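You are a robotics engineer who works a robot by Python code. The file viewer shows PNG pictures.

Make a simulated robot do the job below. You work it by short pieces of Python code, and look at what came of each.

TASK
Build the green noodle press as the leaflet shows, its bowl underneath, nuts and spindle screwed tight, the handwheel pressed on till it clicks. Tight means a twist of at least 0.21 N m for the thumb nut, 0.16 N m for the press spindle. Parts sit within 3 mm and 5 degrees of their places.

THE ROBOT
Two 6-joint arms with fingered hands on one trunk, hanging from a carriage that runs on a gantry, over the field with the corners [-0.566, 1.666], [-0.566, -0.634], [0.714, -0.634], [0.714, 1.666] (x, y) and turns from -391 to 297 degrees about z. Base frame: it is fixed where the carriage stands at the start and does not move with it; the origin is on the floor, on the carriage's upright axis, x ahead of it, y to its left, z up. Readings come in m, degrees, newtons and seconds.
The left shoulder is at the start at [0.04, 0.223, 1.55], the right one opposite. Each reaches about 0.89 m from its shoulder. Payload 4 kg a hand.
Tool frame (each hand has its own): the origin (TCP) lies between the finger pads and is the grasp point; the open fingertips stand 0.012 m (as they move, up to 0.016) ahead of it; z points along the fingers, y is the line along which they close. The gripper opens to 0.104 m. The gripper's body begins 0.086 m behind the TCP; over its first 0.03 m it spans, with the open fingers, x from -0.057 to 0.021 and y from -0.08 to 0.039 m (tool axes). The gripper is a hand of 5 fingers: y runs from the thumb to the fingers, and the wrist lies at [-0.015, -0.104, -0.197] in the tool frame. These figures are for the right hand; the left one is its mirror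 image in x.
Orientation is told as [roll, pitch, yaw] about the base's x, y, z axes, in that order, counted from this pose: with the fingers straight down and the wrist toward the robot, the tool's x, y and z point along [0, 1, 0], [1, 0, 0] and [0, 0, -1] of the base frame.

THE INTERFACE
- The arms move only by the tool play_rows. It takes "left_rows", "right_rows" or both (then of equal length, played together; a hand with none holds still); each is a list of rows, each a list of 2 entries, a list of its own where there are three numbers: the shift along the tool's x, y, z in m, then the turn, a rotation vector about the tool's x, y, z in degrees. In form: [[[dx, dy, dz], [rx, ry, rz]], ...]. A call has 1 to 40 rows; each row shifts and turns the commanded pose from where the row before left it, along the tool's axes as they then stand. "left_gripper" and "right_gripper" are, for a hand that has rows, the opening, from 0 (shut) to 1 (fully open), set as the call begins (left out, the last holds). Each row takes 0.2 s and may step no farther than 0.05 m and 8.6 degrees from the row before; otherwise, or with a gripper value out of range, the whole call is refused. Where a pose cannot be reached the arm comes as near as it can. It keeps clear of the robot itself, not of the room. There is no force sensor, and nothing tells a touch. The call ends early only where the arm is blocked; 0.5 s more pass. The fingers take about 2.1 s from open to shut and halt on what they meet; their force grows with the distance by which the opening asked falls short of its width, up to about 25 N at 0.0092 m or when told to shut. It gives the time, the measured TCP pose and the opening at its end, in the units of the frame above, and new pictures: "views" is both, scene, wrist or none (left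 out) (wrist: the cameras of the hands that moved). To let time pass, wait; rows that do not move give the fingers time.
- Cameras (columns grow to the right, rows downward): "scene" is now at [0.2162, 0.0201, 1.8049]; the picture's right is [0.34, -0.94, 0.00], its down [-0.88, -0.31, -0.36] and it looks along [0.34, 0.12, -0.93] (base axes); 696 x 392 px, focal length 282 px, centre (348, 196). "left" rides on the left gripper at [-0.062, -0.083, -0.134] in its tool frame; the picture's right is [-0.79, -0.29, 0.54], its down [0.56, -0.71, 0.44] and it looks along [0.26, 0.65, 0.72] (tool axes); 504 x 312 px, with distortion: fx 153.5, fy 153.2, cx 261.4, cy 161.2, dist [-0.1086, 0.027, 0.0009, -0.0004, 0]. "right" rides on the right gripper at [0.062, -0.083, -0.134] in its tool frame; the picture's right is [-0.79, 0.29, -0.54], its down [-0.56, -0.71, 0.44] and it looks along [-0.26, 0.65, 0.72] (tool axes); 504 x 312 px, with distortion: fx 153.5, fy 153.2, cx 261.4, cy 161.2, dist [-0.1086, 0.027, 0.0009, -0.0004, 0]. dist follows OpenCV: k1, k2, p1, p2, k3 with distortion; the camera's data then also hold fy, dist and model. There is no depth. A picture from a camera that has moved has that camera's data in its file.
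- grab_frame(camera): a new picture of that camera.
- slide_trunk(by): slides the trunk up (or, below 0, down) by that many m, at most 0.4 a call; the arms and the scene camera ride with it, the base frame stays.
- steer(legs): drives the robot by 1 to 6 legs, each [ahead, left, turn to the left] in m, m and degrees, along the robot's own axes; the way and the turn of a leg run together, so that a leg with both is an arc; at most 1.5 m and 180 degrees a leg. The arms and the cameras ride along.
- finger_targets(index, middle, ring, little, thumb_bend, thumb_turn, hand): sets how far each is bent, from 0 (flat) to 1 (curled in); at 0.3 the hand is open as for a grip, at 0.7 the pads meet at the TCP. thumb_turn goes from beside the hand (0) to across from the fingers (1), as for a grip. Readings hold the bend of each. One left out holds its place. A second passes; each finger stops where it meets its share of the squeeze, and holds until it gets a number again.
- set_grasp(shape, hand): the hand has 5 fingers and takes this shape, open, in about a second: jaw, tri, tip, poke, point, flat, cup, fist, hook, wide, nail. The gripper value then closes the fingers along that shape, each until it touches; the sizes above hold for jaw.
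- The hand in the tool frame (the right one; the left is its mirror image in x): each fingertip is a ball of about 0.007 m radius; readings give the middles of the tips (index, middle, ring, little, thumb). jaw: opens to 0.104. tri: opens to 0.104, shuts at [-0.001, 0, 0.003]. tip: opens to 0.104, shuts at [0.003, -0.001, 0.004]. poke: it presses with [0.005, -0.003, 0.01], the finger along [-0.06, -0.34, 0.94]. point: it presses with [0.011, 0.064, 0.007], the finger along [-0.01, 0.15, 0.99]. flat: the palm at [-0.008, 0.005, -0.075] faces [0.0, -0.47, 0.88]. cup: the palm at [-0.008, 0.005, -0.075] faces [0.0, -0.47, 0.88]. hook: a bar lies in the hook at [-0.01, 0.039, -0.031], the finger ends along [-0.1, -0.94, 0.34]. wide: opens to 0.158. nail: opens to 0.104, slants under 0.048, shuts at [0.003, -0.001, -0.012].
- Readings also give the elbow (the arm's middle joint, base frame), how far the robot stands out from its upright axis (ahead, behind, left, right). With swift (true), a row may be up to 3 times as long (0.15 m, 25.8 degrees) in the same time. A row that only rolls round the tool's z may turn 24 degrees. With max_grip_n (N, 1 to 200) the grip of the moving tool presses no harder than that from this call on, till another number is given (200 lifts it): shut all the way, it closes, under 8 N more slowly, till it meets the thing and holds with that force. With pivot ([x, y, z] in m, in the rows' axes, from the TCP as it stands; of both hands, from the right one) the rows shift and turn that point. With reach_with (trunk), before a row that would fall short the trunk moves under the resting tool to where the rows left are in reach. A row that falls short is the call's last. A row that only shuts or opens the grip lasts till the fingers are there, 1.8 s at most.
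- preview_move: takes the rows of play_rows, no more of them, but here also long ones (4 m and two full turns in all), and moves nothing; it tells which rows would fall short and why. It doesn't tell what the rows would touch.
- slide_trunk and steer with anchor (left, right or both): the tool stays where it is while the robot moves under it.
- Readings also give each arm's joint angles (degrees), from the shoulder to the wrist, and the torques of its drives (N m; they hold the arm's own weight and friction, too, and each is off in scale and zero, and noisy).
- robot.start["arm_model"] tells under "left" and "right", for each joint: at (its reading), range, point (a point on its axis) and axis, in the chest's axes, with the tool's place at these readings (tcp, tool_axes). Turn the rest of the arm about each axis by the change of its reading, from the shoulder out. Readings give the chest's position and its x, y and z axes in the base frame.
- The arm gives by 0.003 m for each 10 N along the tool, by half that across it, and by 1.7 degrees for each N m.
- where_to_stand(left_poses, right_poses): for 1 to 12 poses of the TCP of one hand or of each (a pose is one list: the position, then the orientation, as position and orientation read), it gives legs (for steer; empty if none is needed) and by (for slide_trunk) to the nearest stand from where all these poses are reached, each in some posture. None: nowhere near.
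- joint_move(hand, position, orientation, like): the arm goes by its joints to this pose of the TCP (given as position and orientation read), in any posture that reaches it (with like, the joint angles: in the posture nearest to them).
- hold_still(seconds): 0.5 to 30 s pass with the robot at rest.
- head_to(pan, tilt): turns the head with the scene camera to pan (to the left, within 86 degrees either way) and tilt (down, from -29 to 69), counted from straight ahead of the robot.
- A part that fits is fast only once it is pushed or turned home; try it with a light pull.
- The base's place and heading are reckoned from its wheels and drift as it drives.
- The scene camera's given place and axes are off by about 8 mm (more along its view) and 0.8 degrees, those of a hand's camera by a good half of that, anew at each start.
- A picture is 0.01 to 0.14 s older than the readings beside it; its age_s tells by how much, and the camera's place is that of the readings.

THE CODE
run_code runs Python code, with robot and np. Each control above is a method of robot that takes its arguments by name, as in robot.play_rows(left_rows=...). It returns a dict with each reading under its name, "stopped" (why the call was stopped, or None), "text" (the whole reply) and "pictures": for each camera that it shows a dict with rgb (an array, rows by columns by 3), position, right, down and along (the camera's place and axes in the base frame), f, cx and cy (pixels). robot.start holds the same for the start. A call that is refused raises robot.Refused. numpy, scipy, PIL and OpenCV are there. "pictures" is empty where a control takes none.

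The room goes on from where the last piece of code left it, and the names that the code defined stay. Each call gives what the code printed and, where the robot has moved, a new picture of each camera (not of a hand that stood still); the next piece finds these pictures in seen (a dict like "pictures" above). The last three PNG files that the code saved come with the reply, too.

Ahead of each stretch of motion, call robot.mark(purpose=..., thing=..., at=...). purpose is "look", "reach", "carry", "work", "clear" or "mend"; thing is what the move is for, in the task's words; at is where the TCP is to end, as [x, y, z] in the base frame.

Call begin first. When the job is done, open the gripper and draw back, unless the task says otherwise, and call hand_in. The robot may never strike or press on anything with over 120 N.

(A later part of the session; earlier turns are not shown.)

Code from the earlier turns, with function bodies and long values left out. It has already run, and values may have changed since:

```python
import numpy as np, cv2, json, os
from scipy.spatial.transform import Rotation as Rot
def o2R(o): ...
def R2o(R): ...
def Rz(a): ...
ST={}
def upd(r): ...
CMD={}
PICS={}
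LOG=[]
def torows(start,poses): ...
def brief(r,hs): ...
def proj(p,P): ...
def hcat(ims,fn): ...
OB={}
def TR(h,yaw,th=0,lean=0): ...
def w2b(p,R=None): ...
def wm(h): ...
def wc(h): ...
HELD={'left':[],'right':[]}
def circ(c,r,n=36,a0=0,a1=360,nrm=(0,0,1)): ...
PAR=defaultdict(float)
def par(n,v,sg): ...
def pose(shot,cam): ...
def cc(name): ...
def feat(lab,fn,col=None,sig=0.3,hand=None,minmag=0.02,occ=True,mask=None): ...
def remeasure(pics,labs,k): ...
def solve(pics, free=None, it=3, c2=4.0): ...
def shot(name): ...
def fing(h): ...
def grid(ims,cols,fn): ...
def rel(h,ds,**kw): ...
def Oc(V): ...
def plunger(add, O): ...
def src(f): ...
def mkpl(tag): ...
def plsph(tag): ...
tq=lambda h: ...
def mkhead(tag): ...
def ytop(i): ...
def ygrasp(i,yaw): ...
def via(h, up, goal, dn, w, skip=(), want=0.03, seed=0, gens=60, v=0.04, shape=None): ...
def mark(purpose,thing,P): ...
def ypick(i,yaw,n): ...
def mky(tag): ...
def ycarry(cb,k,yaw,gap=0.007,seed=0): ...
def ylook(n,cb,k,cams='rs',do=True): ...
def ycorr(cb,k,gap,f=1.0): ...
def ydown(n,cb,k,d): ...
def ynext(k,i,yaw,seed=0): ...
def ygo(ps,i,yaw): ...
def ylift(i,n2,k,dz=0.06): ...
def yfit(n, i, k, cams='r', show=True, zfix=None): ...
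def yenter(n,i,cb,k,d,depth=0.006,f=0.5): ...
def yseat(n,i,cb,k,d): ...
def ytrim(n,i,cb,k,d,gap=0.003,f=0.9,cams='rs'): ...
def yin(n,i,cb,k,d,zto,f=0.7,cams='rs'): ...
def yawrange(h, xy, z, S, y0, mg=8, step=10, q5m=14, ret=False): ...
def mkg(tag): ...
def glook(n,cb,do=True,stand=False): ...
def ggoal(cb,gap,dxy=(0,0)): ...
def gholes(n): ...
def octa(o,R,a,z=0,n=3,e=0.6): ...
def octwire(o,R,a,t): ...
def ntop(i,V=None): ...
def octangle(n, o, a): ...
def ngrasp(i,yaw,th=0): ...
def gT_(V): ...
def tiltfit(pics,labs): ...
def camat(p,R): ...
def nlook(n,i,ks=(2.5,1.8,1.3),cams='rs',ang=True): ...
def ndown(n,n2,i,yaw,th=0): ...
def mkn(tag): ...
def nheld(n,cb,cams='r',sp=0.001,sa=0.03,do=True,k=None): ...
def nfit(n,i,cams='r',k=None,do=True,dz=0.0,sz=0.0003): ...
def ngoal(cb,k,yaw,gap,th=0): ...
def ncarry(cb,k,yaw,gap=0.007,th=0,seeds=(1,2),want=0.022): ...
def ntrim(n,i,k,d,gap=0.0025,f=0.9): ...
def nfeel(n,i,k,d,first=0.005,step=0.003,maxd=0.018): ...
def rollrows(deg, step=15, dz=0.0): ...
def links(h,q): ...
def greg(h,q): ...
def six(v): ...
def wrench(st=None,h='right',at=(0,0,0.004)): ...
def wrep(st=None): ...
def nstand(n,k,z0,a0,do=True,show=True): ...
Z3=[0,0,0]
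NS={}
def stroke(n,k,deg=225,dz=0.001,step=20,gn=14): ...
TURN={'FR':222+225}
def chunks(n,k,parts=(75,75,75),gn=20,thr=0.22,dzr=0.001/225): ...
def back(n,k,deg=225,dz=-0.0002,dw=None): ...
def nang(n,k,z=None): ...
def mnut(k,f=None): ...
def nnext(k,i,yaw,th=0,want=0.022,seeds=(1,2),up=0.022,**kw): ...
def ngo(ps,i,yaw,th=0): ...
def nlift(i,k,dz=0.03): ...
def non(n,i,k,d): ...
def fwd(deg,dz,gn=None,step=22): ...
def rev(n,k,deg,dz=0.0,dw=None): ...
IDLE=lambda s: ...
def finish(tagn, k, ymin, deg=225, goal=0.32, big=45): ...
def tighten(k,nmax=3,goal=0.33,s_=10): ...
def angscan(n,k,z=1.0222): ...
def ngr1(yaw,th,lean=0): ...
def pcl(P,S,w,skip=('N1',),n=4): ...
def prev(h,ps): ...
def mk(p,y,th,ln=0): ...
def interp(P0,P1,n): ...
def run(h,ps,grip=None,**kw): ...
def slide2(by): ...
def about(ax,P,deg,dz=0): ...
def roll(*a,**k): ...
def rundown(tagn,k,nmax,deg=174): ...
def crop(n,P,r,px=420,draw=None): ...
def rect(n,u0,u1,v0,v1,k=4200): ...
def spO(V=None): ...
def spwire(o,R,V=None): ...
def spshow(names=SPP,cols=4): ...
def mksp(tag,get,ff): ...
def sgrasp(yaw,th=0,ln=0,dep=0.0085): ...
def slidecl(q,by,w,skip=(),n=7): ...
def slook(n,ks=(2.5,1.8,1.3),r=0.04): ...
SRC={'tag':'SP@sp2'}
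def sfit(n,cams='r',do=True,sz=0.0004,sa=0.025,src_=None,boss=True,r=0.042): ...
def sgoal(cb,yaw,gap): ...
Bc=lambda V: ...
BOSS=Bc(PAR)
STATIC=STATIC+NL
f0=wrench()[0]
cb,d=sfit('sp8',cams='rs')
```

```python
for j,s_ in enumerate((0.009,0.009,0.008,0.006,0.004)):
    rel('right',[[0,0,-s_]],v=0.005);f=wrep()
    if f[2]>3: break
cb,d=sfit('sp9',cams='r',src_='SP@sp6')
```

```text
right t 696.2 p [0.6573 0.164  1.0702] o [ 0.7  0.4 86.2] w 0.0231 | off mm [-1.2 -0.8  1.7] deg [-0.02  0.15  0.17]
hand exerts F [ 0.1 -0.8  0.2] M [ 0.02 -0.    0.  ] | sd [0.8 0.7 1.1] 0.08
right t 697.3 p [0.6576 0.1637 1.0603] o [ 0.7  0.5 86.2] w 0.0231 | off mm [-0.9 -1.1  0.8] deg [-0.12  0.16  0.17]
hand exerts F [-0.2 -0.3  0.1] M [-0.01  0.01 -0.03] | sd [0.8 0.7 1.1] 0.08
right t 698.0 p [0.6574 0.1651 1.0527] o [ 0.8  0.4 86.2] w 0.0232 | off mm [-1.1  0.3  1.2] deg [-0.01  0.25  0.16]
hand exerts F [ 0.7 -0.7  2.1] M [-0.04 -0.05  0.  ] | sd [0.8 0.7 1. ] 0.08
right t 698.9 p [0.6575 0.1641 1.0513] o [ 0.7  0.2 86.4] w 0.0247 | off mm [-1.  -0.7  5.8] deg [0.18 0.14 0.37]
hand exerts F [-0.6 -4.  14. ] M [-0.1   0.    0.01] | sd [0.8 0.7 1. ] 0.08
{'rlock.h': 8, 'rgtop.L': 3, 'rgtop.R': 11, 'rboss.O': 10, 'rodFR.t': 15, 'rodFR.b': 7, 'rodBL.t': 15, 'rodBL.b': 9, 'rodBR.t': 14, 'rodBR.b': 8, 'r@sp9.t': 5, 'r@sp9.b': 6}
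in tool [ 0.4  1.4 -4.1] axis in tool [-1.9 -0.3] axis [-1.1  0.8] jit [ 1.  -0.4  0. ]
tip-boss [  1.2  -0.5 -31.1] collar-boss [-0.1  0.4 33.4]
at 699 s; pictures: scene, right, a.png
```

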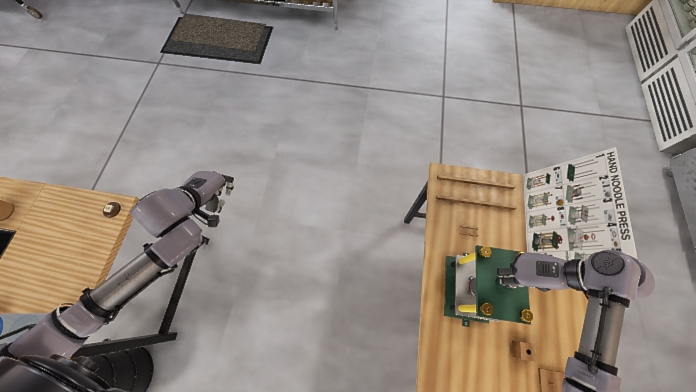

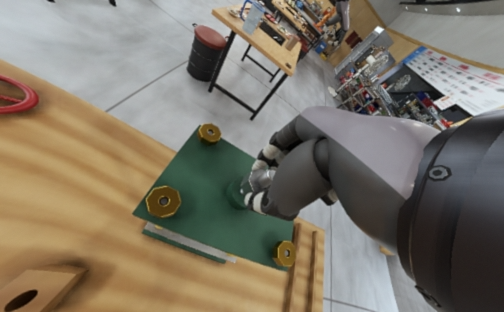

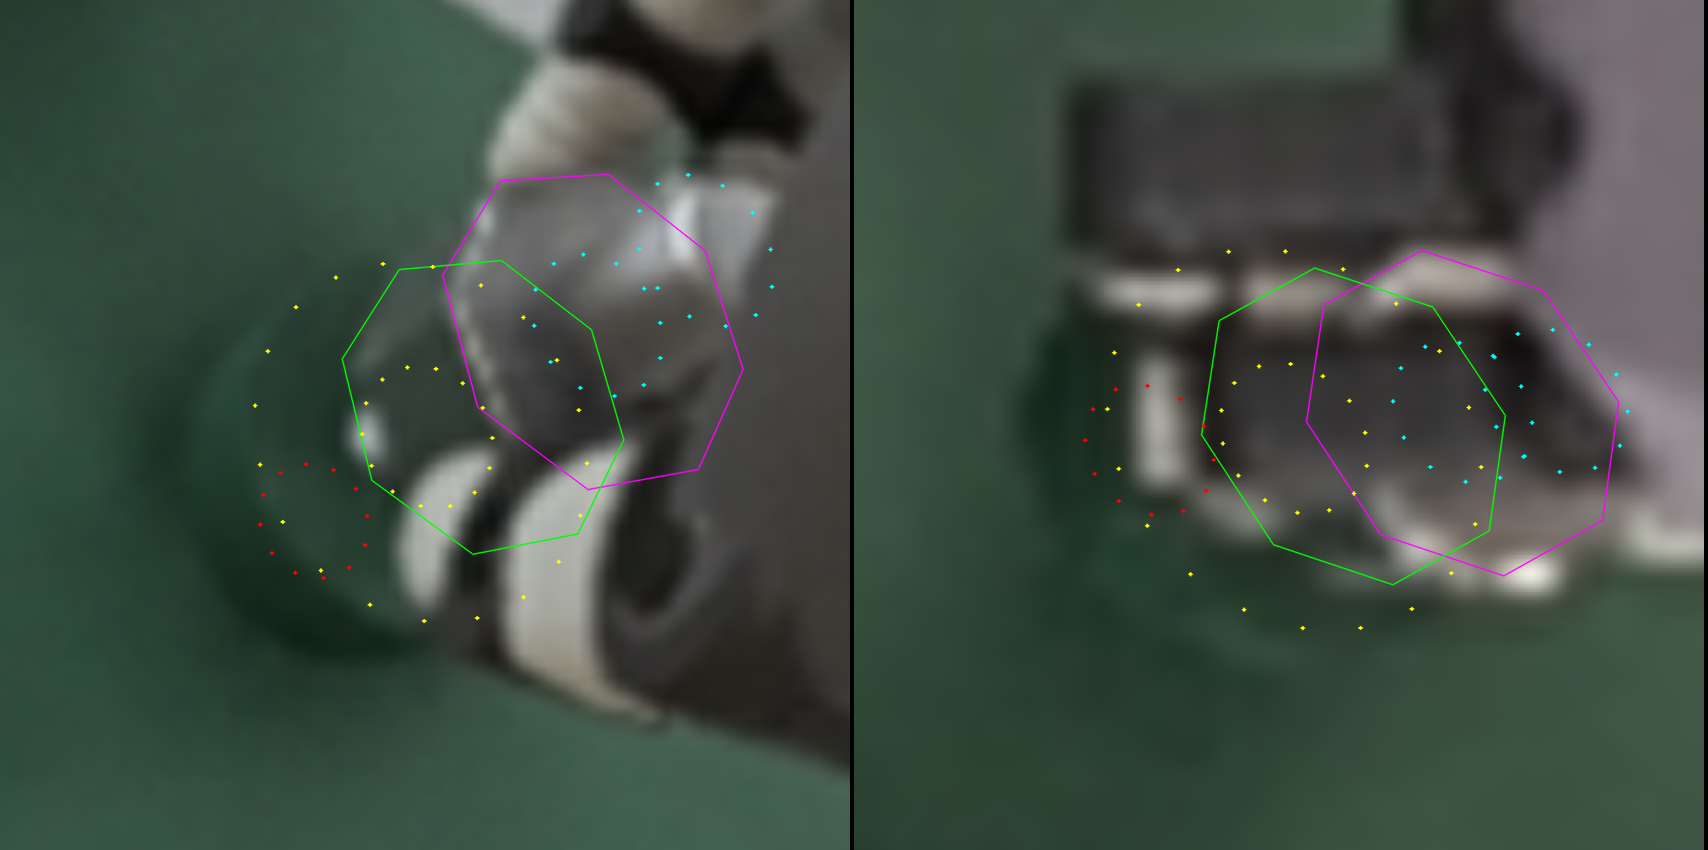

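```python
print(robot.preview_move(right_rows=rollrows(206,22))['text'][:120])
mark('work','press spindle',(np.r_[BOSS[:2],1.04],TR('right',0)));TURN['SP']=0
rows=rollrows(206,22);rows[0][0][2]=-0.001;rows[1][0][2]=-0.001
def rawrows(rows,**kw):
    r=robot.play_rows(right_rows=rows,**kw);upd(r);LOG.append({k:v for k,v in r.items() if k!='pictures'});p,R=CMD['right']
    for s_,t_ in rows: p=p+R@np.array(s_);R=R@Rot.from_rotvec(np.radians(t_)).as_matrix()
    CMD['right']=(p,R);brief(r,['right'])
    if r.get('stopped') or 'out of reach' in r['text']: print(r['text'][-700:]);raise RuntimeError('ended early')
print(wc('right')[0],R2o(wc('right')[1]))
# turn about the vertical through the boss, the hand coming plumb on the way
pc,Rc=wc('right');us=np.cumsum([r_[1][2] for r_ in rows])/206
pe=np.r_[BOSS[:2]+[-0.0003,0.0003],pc[2]+0.002];o0=R2o(Rc)
ps=[(pc+(pe-pc)*min(1,u*2),o2R([o0[0]*(1-u),o0[1]*(1-u),o0[2]-206*u])) for u in us]
print(np.round([x[1] for x in torows(CMD['right'],[w2b(*x) for x in ps])],2))
```

```text
every row is in reach
right fingertips at the last pose, as now bent (base frame): [[0.654, 0.144, 1.043], [0.64, 0.153,
[0.6584 0.164  1.0455] [ 0.5508  0.371  86.0018]
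[[-0.14  0.04 12.24]
 [-0.21  0.06 20.39]
 [-0.19  0.05 20.39]
 [-0.17  0.04 20.4 ]
 [-0.15  0.02 20.4 ]
 [-0.13  0.01 20.4 ]
 [-0.11 -0.   20.4 ]
 [-0.09 -0.01 20.4 ]
 [-0.08 -0.03 20.4 ]
 [-0.06 -0.04 20.4 ]
 [-0.02 -0.03 10.2 ]]
at 699 s; pictures: scene
```

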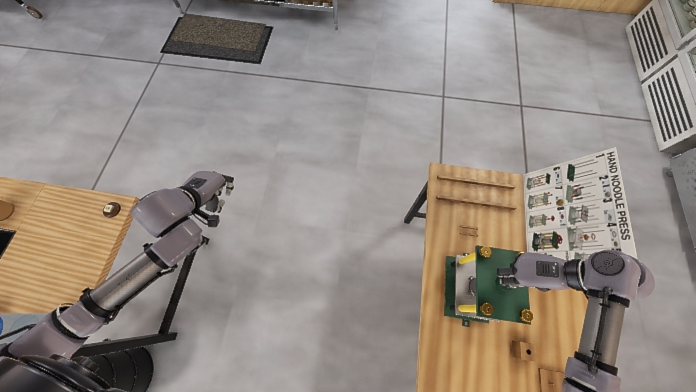

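```python
rawrows(torows(CMD['right'],[w2b(*x) for x in ps]),swift=True);TURN['SP']+=206;f=wrep()
def msp(f=None):
    f=wrench()[0] if f is None else f;p,R=wm('right');r_=R.T@(np.r_[BOSS[:2],p[2]]-p);return f[5]-(r_[0]*f[1]-r_[1]*f[0])
print(msp(f));fing('right')
def sstand(n,z0,do=True,cams='r'):
    if do: shot(n)
    x=n+'_r';a0=octangle(x,np.r_[BOSS[:2],z0],PAR['QA']);tg='SS@'+n;par(tg+':z',z0,0.003);par(tg+':a',np.radians(a0),0.15)
    get=lambda V:(np.r_[BOSS[:2],V[tg+':z']],Rz(np.degrees(V[tg+':a'])))
    L=[l for l in mksp(tg,get,feat) if l[-1] in 'tbsc'];ob=dict(OB,sh1=('c',BOSS[0],BOSS[1],0.017,z0-0.022,z0+0.018));pics=[n+'_'+c_ for c_ in cams]
    for ks in (2.2,1.6,1.2):
        for y in pics: PICS[y]['obs']=ob;remeasure([y],STATIC,ks);PICS[y]['obs']={'table':OB['table']};remeasure([y],L,ks);PICS[y]['obs']=ob
        solve(pics,lambda k_:k_.startswith((tg+':','j:'+n+':')),it=3)
    Pm,Rm=pose(n,'right');o,R=get(PAR);t=Rm.T@(o-Pm)
    print('collar top %.4f gap %.1f'%(o[2],(o[2]-PAR['Qh']-BOSS[2])*1000),'in tool',(t*1000).round(1),'angle %.1f'%np.degrees(PAR[tg+':a']),'hand z %.4f'%wm('right')[0][2])
    im=crop(x,o-[0,0,0.008],0.032,600,spwire(o,R)[:-1]+[(circ(BOSS,0.0196,20)[0],(255,255,0))]);NS['ims'].append(im);NS['z']=o[2];NS['t']=t;return o
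def srev(n,deg,dz=0.0,dw=None):
    roll(-deg+0.5,step=23,dz=dz,grip=0.043/0.104,pre=IDLE(-1),dw=dw);return sstand(n,NS['z'])
NS.update(z=BOSS[2]+0.0334-0.001,j=0,ims=[]);HELD['right']=[]
srev('spr0',210,dz=-min(0.003,max(0,f[2]-2.5)*0.0004));hcat(NS['ims'][-1:],'a.png')
```

```text
right t 701.7 p [0.6588 0.165  1.0504] o [   0.1   -0.2 -120. ] w 0.0237 | off mm [ 0.2 -0.8  2.9] deg [-0.22  0.01 -0.03]
hand exerts F [1.  1.8 3.3] M [-0.04  0.01  0.02] | sd [0.8 1.  0.9] 0.08
0.015345495680506131
right w 0.0237 bend [0.62, 0.63, 1.0, 1.0, 0.6, 1.0] tips [[7.1, 18.1, 2.7], [-10.2, 16.7, 3.1], [-1.3, -19.8, 2.7]]
right t 705.0 p [0.6552 0.1652 1.0493] o [-0.1  0.  90.1] w 0.0439 | off mm [-3.4 -0.6  1.4] deg [ 0.   -0.1   0.07]
collar top 1.0558 gap 12.1 in tool [-1.6  0.6 -6.8] angle -25.3 hand z 1.0493
at 705 s; pictures: scene, right, a.png
```

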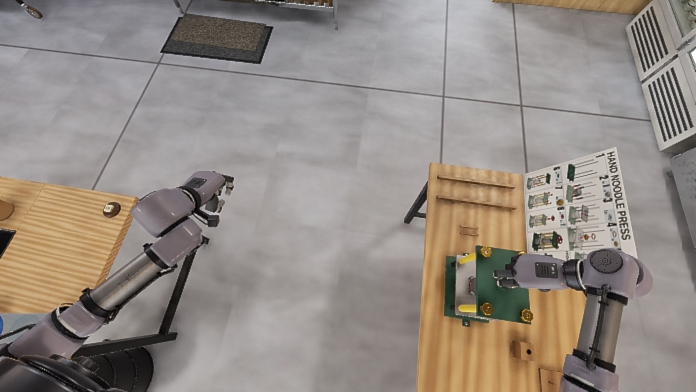

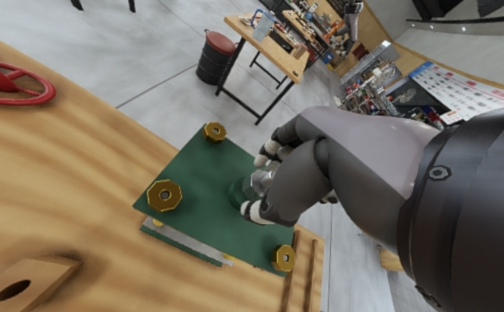

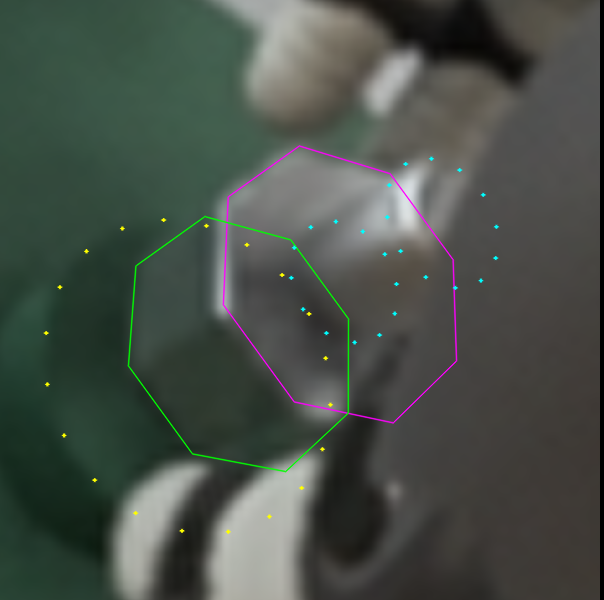

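```python
def sdown(nmax,pz,deg=210):
    for j in range(nmax):
        fwd(deg,pz+np.clip(NS['t'][2]+0.0058,-0.0008,0.0012)*0.6,gn=16)
        TURN['SP']+=deg;f=wrep();m=msp(f)
        if m>0.15: print('twist',m);return 'seat'
        NS['z']-=pz;NS['j']+=1
        R=wm('right')[1];dw=-(R@np.r_[f[:2],0])*0.0002;dw[2]=0
        srev('spr%d'%NS['j'],deg,dz=-min(0.002,max(0,f[2]-2.5)*0.0004),dw=dw)
    return 'more'
print(sdown(2,0.0011),TURN['SP']);hcat(NS['ims'][-3:],'a.png')
```

```text
right t 708.3 p [0.6598 0.1649 1.0481] o [  -0.1   -0.2 -120.3] w 0.0219 | off mm [ 1.2 -0.9  0.9] deg [-0.12  0.19 -0.33]
hand exerts F [-4.1  3.9 -2.7] M [-0.01 -0.04 -0.05] | sd [0.8 1.  0.9] 0.08
right t 711.6 p [0.658  0.1659 1.0486] o [ 0.  -0.3 90. ] w 0.0429 | off mm [-1.8 -0.1  1.4] deg [ 0.3   0.   -0.03]
collar top 1.0539 gap 10.3 in tool [ 0.2  0.9 -6.1] angle 7.2 hand z 1.0486
right t 714.8 p [0.6572 0.166  1.0465] o [  -0.4   -0.1 -120. ] w 0.0229 | off mm [-2.6 -0.   0.2] deg [ 0.11  0.4  -0.03]
hand exerts F [2.9 2.6 0.2] M [ 0.04 -0.03  0.02] | sd [0.8 1.  0.9] 0.08
right t 718.1 p [0.6587 0.1651 1.0481] o [ 0.  -0.2 90.1] w 0.0437 | off mm [-0.8 -1.7  1.8] deg [0.2  0.   0.07]
collar top 1.0509 gap 7.2 in tool [ 0.   0.3 -3.8] angle 23.4 hand z 1.0481
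more 626
at 718 s; pictures: scene, a.png
```

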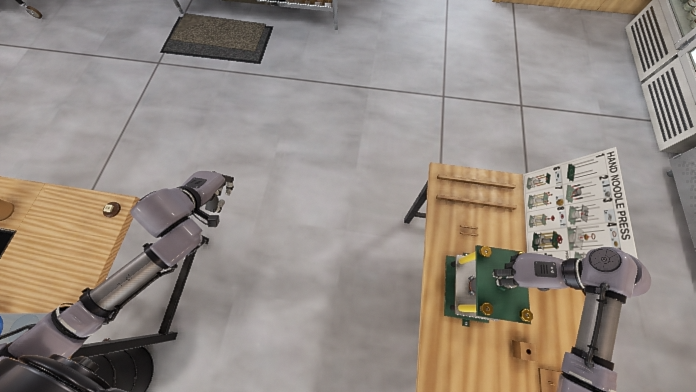

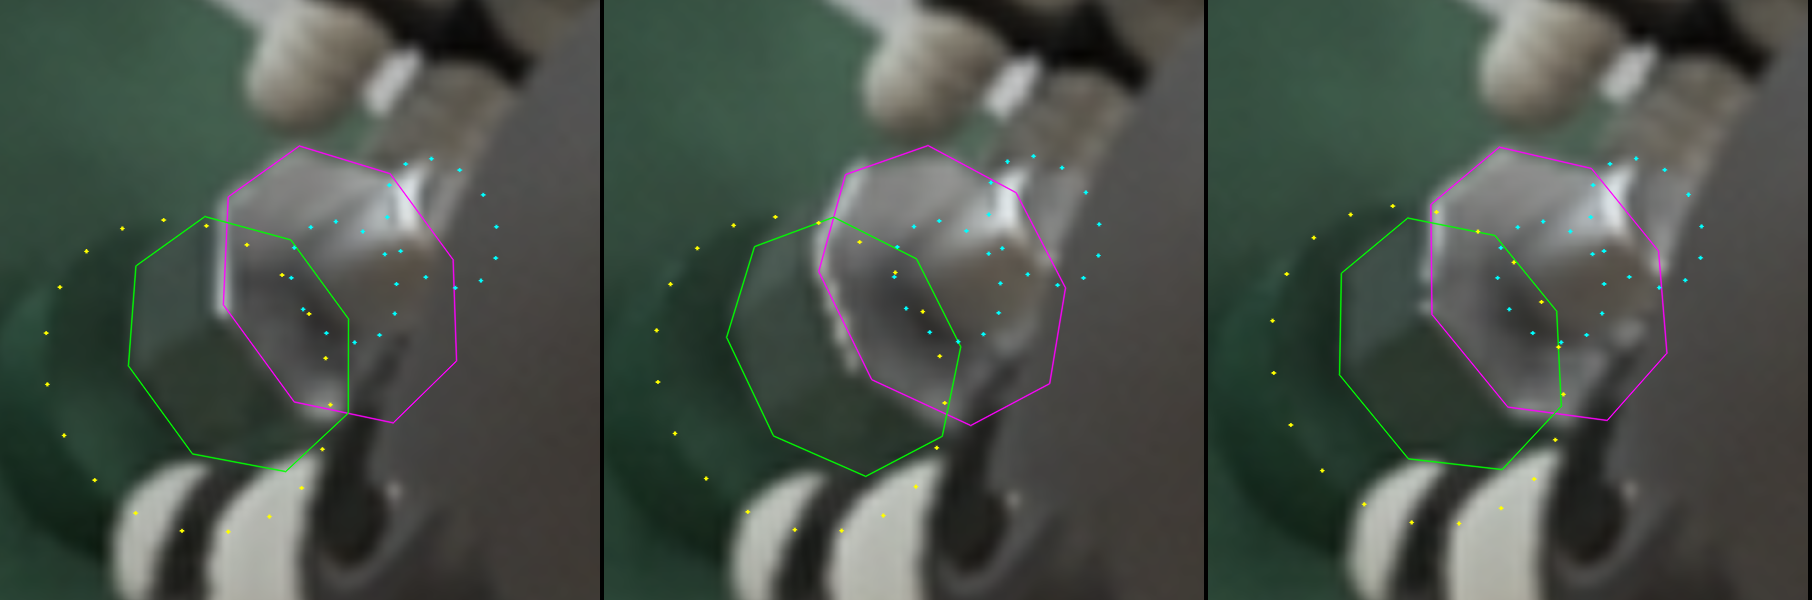

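```python
print(sdown(2,0.002),TURN['SP']);hcat(NS['ims'][-3:],'a.png')
```

```text
right t 721.2 p [0.658  0.1662 1.0444] o [  -0.2   -0.1 -119.9] w 0.0259 | off mm [-1.5 -0.6  0.8] deg [0.01 0.22 0.07]
hand exerts F [2.4 2.6 4.7] M [ 0.03 -0.09  0.04] | sd [0.8 1.  0.9] 0.08
right t 724.4 p [0.6579 0.1661 1.0445] o [-0.2 -0.2 90.2] w 0.0439 | off mm [-1.4 -1.4  0. ] deg [ 0.2  -0.2   0.17]
collar top 1.0494 gap 5.7 in tool [-0.1 -1.  -4.6] angle 14.1 hand z 1.0445
right t 727.6 p [0.6584 0.1656 1.0426] o [   0.2   -0.1 -119.7] w 0.0263 | off mm [-0.9 -1.9  0.8] deg [-0.19 -0.12  0.27]
hand exerts F [ 0.2 -1.1  3. ] M [-0.08  0.    0.06] | sd [0.8 1.  0.9] 0.08
right t 730.9 p [0.659  0.1668 1.0415] o [ 0.  -0.3 90.1] w 0.0439 | off mm [-0.2 -0.5 -0.4] deg [0.3  0.   0.07]
collar top 1.0469 gap 3.3 in tool [-0.  -1.5 -5.4] angle 12.8 hand z 1.0415
more 1046
at 731 s; pictures: scene, right, a.png
```

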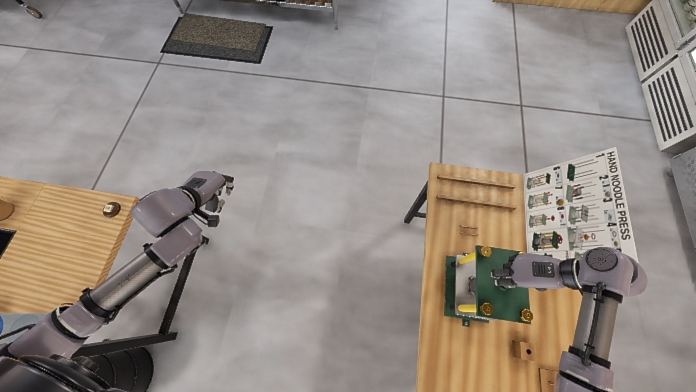

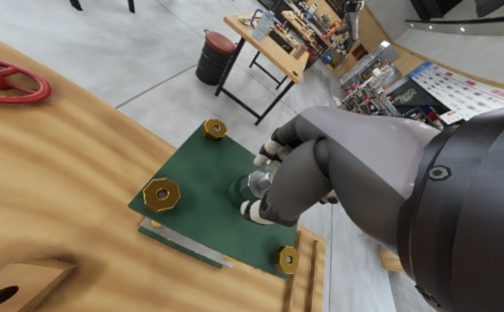

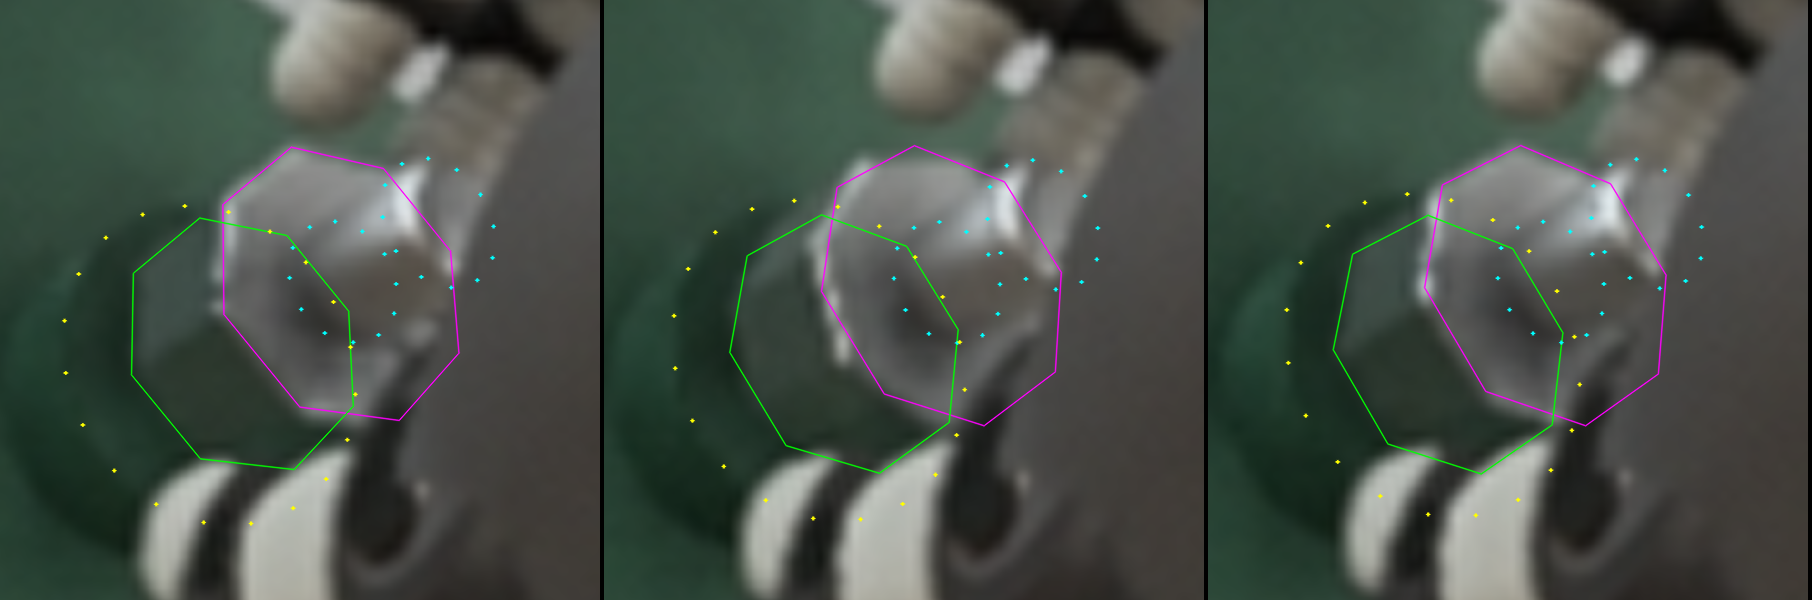

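```python
res=sdown(1,0.0019);print(res,TURN['SP']);hcat(NS['ims'][-2:],'a.png')
```

```text
right t 734.1 p [0.6572 0.1673 1.0406] o [  -0.2   -0.2 -119.9] w 0.0244 | off mm [-2.  -0.   0.8] deg [-0.07  0.27  0.07]
hand exerts F [1.9 0.5 1.4] M [ 0.02 -0.06  0.04] | sd [0.8 1.  0.9] 0.08
right t 737.3 p [0.6572 0.168  1.0381] o [-0.1 -0.2 89.9] w 0.0441 | off mm [-1.7  0.4 -1.7] deg [ 0.2  -0.1  -0.13]
collar top 1.0448 gap 1.2 in tool [-0.3 -2.  -6.3] angle -6.9 hand z 1.0381
more 1256
at 737 s; pictures: scene, a.png
```

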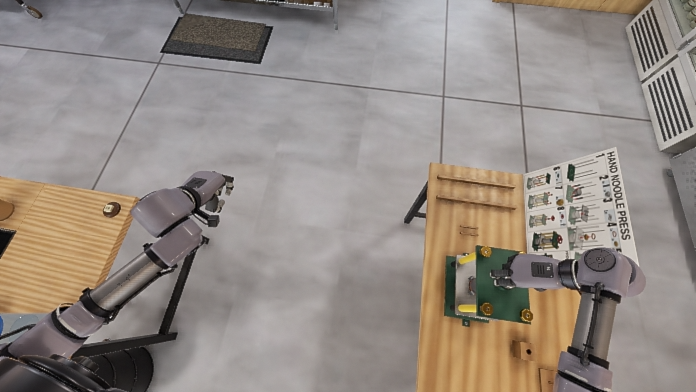

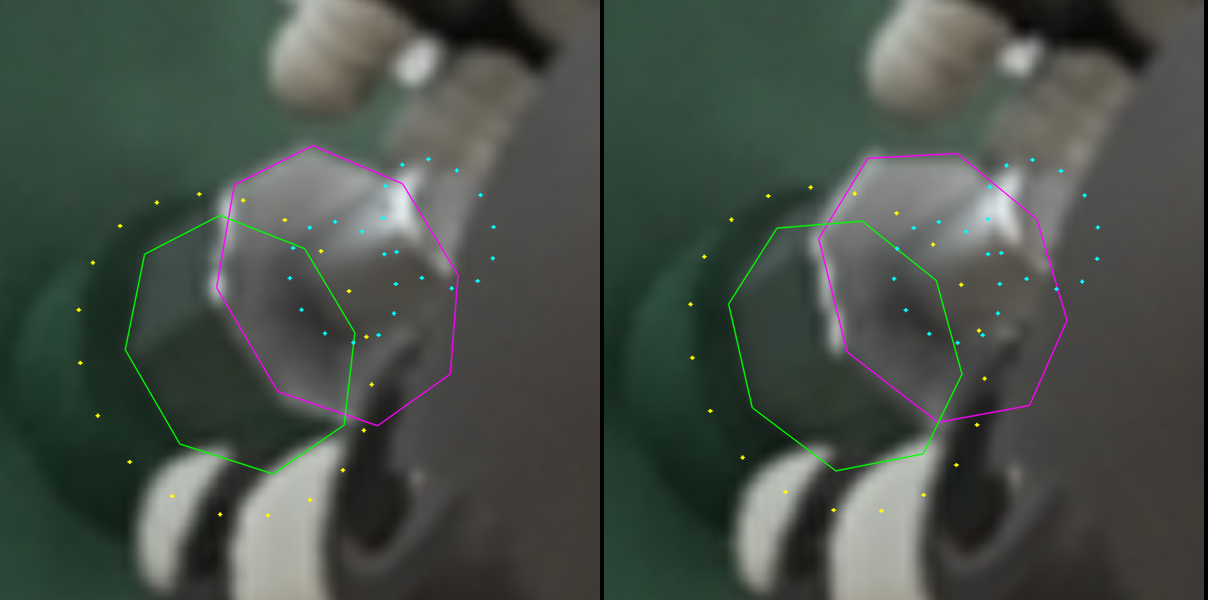

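```python
def sfinish(deg=210,goal=0.28,big=40,dw=None):
    used=0;hist=[];seated=False;closed=False
    while used<deg-1:
        s_=min(deg-used,(big if not seated else 11));dz=s_/360*0.003*(0 if seated else 1)
        if not closed: roll(s_-0.5,step=22,dz=dz,grip=0.008/0.104,pre=IDLE(1)+[[Z3,[0,0,0.01]]],max_grip_n=200,dw=dw)
        else: roll(s_,step=22,dz=dz)
        closed=True;used+=s_;TURN['SP']+=s_
        f=wrench()[0];m=msp(f);hist.append(round(m,2));print('  used',used,'M %.2f'%m,'t6',ST['right_joint torques'][-1],'F',f[:3].round(1),'thumb x %.1f'%(ST['right_fingertips'][4][0]*1000))
        if m>0.13: seated=True
        if m>goal or (seated and sum(h_>0.13 for h_ in hist)>=4): break
    return hist,used
hist,used=sfinish(dw=[0.0004,-0.0014,0]);print(hist,used,TURN['SP'])
sstand('spt1',1.0435);hcat(NS['ims'][-2:],'a.png')
```

```text
right t 739.1 p [0.6576 0.1658 1.0387] o [ 0.1  0.  49.9] w 0.0218 | off mm [-1.7 -0.4 -0.7] deg [ 0.06  0.08 -0.12]
  used 40 M -0.04 t6 -0.03 F [-2.1 -0.6 -4.2] thumb x -0.1
right t 740.1 p [0.6584 0.1666 1.0389] o [ 0.4 -0.1  9.9] w 0.0217 | off mm [-0.9  0.4 -0.2] deg [ 0.41 -0.03 -0.12]
  used 80 M 0.03 t6 -0.02 F [-2.1 -1.2 -4.4] thumb x -0.1
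right t 741.0 p [0.6594 0.1658 1.0381] o [  0.2   0.  -30.2] w 0.0213 | off mm [ 0.1 -0.4 -0.7] deg [ 0.17 -0.1  -0.22]
  used 120 M -0.02 t6 -0.08 F [-3.1  0.6  0.5] thumb x -0.1
right t 741.9 p [0.6601 0.1647 1.0375] o [ -0.1  -0.2 -70.1] w 0.0212 | off mm [ 0.8 -1.5 -0.9] deg [-0.22  0.03 -0.12]
  used 160 M 0.06 t6 -0.07 F [-3.4  0.2 -0.4] thumb x -0.1
right t 742.9 p [0.6608 0.1651 1.0371] o [   0.3   -0.2 -110.3] w 0.0212 | off mm [ 1.5 -1.1 -1. ] deg [-0.29 -0.21 -0.32]
  used 200 M 0.11 t6 -0.06 F [-4.9  0.1 -0.8] thumb x -2.0
right t 743.6 p [0.6608 0.1636 1.0385] o [   0.5   -0.5 -120.2] w 0.0211 | off mm [ 1.5 -2.6  0.5] deg [-0.68 -0.18 -0.22]
  used 210 M 0.10 t6 -0.07 F [-6.1  0.5 -2.9] thumb x -2.9
[np.float64(-0.04), np.float64(0.03), np.float64(-0.02), np.float64(0.06), np.float64(0.11), np.float64(0.1)] 210 1466
collar top 1.0404 gap -3.2 in tool [-2.9 -0.1 -3.4] angle -0.9 hand z 1.0385
at 744 s; pictures: scene, right, a.png
```

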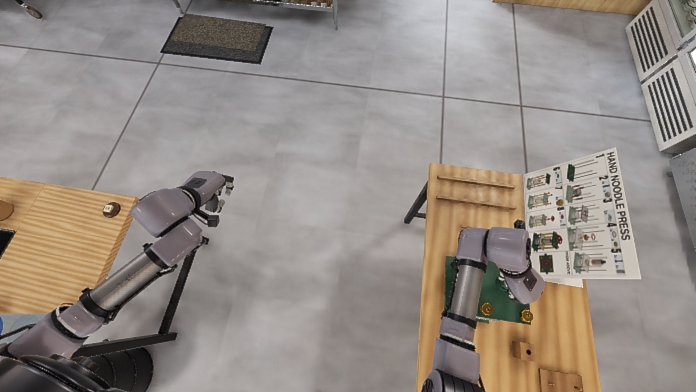

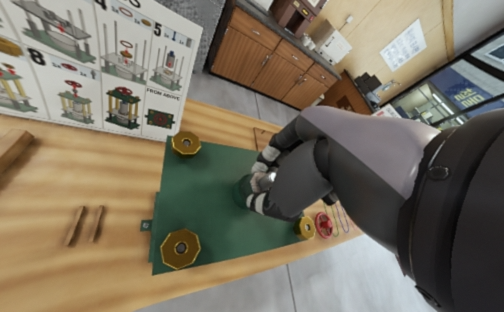

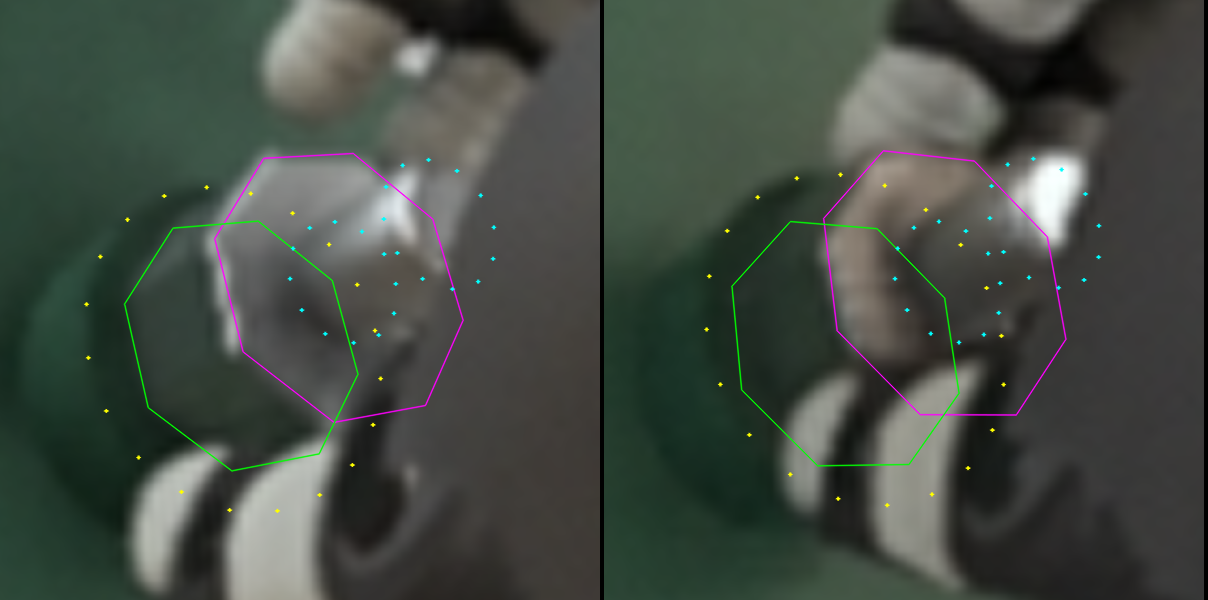

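```python
NS['z']=1.0425
srev('spr9',140,dw=[-0.0006,-0.0004,0])
roll(12,step=22,grip=0.008/0.104,pre=IDLE(1)+[[Z3,[0,0,0.01]]],max_grip_n=200);TURN['SP']+=12
def stight(nmax,goal=0.29,s_=12):
    for j in range(nmax):
        f=wrench()[0];m=msp(f);print('  M %.2f'%m,'t6',ST['right_joint torques'][-1],'F',f[:3].round(1),'thumb x %.1f'%(ST['right_fingertips'][4][0]*1000))
        sstand('spt%d'%TURN['SP'],1.0425)
        if m>goal or j==nmax-1: break
        roll(s_,step=20);TURN['SP']+=s_
    return m
stight(5);hcat(NS['ims'][-3:],'a.png');print(TURN)
```

```text
right t 746.2 p [0.6572 0.1647 1.0376] o [ 0.  0. 20.] w 0.0425 | off mm [-1.5 -1.1 -0.4] deg [ 0.    0.   -0.02]
collar top 1.0420 gap -1.6 in tool [-0.5  1.7 -4.7] angle 11.6 hand z 1.0376
right t 747.6 p [0.6569 0.1678 1.0372] o [0.1 0.2 7.6] w 0.0219 | off mm [-1.8  2.  -0.8] deg [0.07 0.21 0.09]
  M 0.09 t6 0.11 F [-1.1 -1.  -5.4] thumb x -3.7
collar top 1.0426 gap -1.1 in tool [-1.4  1.4 -5.1] angle 13.6 hand z 1.0372
right t 748.4 p [0.658  0.1646 1.0371] o [ 0.3  0.2 -4.3] w 0.0216 | off mm [-0.7 -1.2 -0.9] deg [0.31 0.18 0.19]
  M 0.19 t6 0.28 F [ 2.2  0.7 -3.4] thumb x -3.5
collar top 1.0431 gap -0.6 in tool [ 0.6  0.7 -6.5] angle -1.6 hand z 1.0371
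right t 749.1 p [0.6574 0.1651 1.0364] o [ -0.1   0.2 -16. ] w 0.0213 | off mm [-1.3 -0.7 -1.6] deg [-0.04  0.22  0.49]
  M 0.21 t6 0.33 F [ 3.9 -1.3 -5. ] thumb x -3.3
collar top 1.0442 gap 0.5 in tool [ 1.1  0.5 -7.4] angle 4.0 hand z 1.0364
right t 749.8 p [0.6575 0.165  1.0365] o [ -0.5   0.1 -27.7] w 0.0209 | off mm [-1.2 -0.8 -1.5] deg [-0.39  0.32  0.79]
  M 0.42 t6 0.53 F [ 4.7 -1.4 -4.7] thumb x -5.1
collar top 1.0434 gap -0.2 in tool [ 1.3  0.1 -6.4] angle -22.9 hand z 1.0365
{'FR': 1572, 'BL': 1653, 'BR': 1635, 'FL': 1620, 'SP': 1514}
at 750 s; pictures: scene, right, a.png
```

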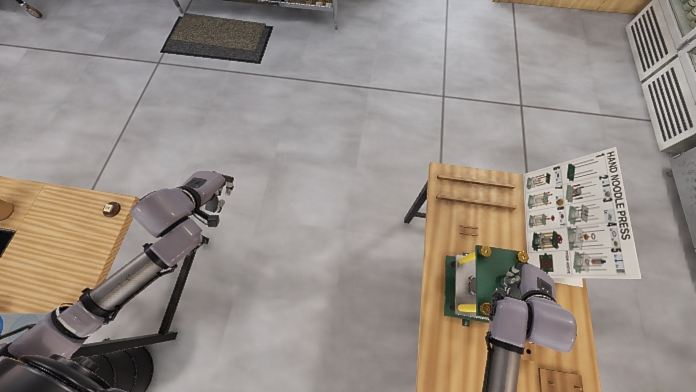

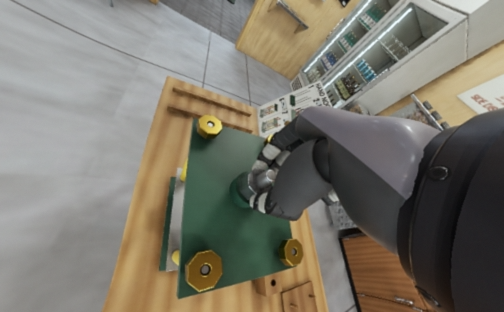

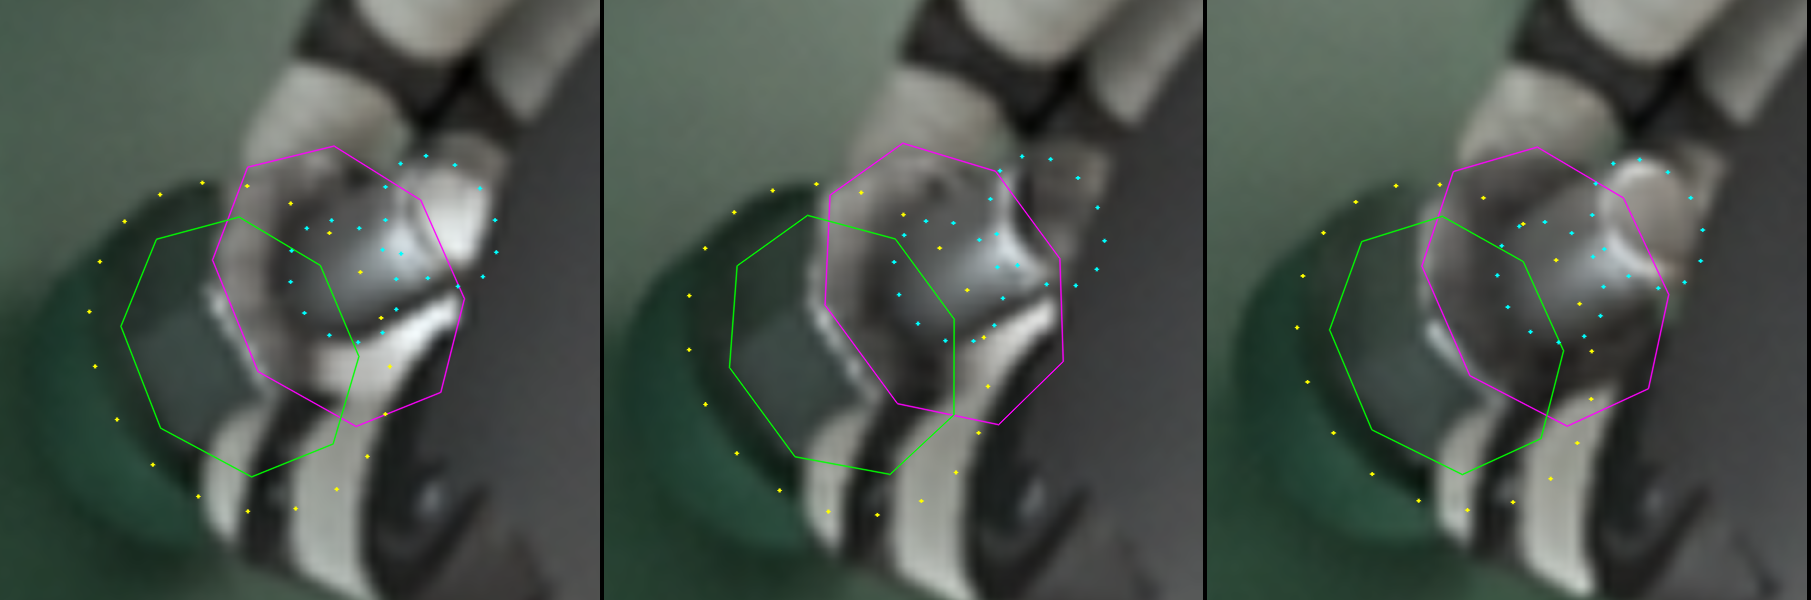

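```python
def bestpics(P,rad,nmax=30,mg=12):
    c_=[];P=np.array(P,float)
    for n in PICS:
        try: cam=cc(n)
        except Exception as e: continue
        d_=P-cam['position'];pts=circ(P,rad,12)[0];uv=proj(cam,pts);H,W=cam['rgb'].shape[:2]
        if d_@np.array(cam['along'])>0.35*np.linalg.norm(d_) and uv.min()>mg and uv[:,0].max()<W-mg and uv[:,1].max()<H-mg:
            A_=cv2.contourArea(uv.astype(np.float32));c_.append((round(np.sqrt(A_/np.pi),1),n,uv.mean(0).round(0).tolist(),round(np.degrees(np.arcsin(-d_[2]/np.linalg.norm(d_))))))
    c_.sort(key=lambda x:-x[0]);return c_[:nmax]
WP=np.array([0.172,0.223,0.76]);c_=bestpics(WP,0.052,60);print(c_)
```

```text
[(np.float64(22.1), '1_r', [225.0, 223.0], 68), (np.float64(21.5), 'n4r5_r', [93.0, 86.0], 44), (np.float64(21.4), 'n4r3_r', [93.0, 86.0], 44), (np.float64(21.1), 'n4r1_r', [95.0, 86.0], 44), (np.float64(21.1), 'n4r4_r', [95.0, 87.0], 44), (np.float64(21.1), 'n4r6_r', [96.0, 86.0], 44), (np.float64(21.0), 'n4r2_r', [96.0, 87.0], 44), (np.float64(20.7), 'n4f_r', [97.0, 88.0], 44), (np.float64(20.2), 'n4e_r', [98.0, 92.0], 45), (np.float64(19.9), 'n4d_r', [99.0, 92.0], 45), (np.float64(18.1), 'b1_r', [64.0, 161.0], 19), (np.float64(18.1), 'b2_r', [62.0, 160.0], 19), (np.float64(18.0), 'd0_s', [414.0, 311.0], 78), (np.float64(18.0), 'd1_s', [414.0, 311.0], 78), (np.float64(17.9), 'd1e_s', [414.0, 311.0], 78), (np.float64(17.9), 'd2_s', [414.0, 311.0], 78), (np.float64(17.9), 'd3_s', [414.0, 311.0], 78), (np.float64(17.8), 'e2_l', [369.0, 270.0], 53), (np.float64(17.8), 'j4_s', [388.0, 281.0], 81), (np.float64(17.8), 'j5_s', [388.0, 281.0], 81), (np.float64(17.8), 'j6_s', [388.0, 281.0], 81), (np.float64(17.8), 'j7_s', [388.0, 281.0], 81), (np.float64(17.8), 'k1_s', [388.0, 281.0], 81), (np.float64(17.8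), 'k2_s', [388.0, 281.0], 81), (np.float64(17.8), 'k5_s', [388.0, 281.0], 81), (np.float64(17.8), 'k6_s', [388.0, 281.0], 81), (np.float64(17.8), 'k7_s', [388.0, 281.0], 81), (np.float64(17.8), 'k8_s', [388.0, 281.0], 81), (np.float64(17.8), 'k9_s', [388.0, 281.0], 81), (np.float64(17.8), 'l0_s', [388.0, 281.0], 81), (np.float64(17.8), 'l5_s', [388.0, 281.0], 81), (np.float64(17.8), 'l6_s', [388.0, 281.0], 81), (np.float64(17.7), 'j2_s', [388.0, 281.0], 81), (np.float64(17.7), 'j3_s', [388.0, 281.0], 81), (np.float64(17.7), 'j8_s', [388.0, 281.0], 81), (np.float64(17.7), 'j9_s', [388.0, 281.0], 81), (np.float64(17.7), 'k0_s', [388.0, 281.0], 81), (np.float64(17.7), 'k3_s', [388.0, 281.0], 81), (np.float64(17.7), 'k4_s', [388.0, 281.0], 81), (np.float64(17.7), 'l1_s', [388.0, 281.0], 81), (np.float64(17.7), 'l2_s', [388.0, 281.0], 81), (np.float64(17.7), 'l3_s', [388.0, 281.0], 81), (np.float64(17.7), 'l4_s', [388.0, 281.0], 81), (np.float64(17.7), 'l7_s', [388.0, 281.0], 81), (np.float64(17.5), 'lf1_s', [528.0, 320.0], 60), (np.float64(17.5), 'lf2_s', [528.0, 320.0], 60), (np.float64(17.5), 'p1b_s', [528.0, 320.0], 60), (np.float64(17.3), 'f1_s', [459.0, 266.0], 68), (np.float64(17.3), 'f2_s', [459.0, 266.0], 68), (np.float64(17.3), 'f2e_s', [459.0, 266.0], 68), (np.float64(17.3), 'f3_s', [459.0, 266.0], 68), (np.float64(17.3), 'g0_s', [459.0, 266.0], 68), (np.float64(17.3), 'g1_s', [459.0, 266.0], 68), (np.float64(17.3), 'g2_s', [459.0, 266.0], 68), (np.float64(17.3), 'g3_s', [459.0, 266.0], 68), (np.float64(17.3), 'g4_s', [459.0, 266.0], 68), (np.float64(17.3), 'g5_s', [459.0, 266.0], 68), (np.float64(17.3), 'g6_s', [459.0, 266.0], 68), (np.float64(17.3), 'g7_s', [459.0, 266.0], 68), (np.float64(17.3), 'g8_s', [459.0, 266.0], 68)]
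at 750 s; pictures: none, as the robot has not moved
```

```python
WPICS=['1_r','n4r5_r','n4e_r','b1_r','d0_s','e2_l','j4_s','lf1_s']
grid([crop(n,WP,0.06,460) for n in WPICS],4,'a.png')
print([k for k in PAR if k[0]=='H' and len(k)<4],[k for k in PAR if k[0]=='U'])
```

```text
[] []
at 750 s; pictures: a.png
```

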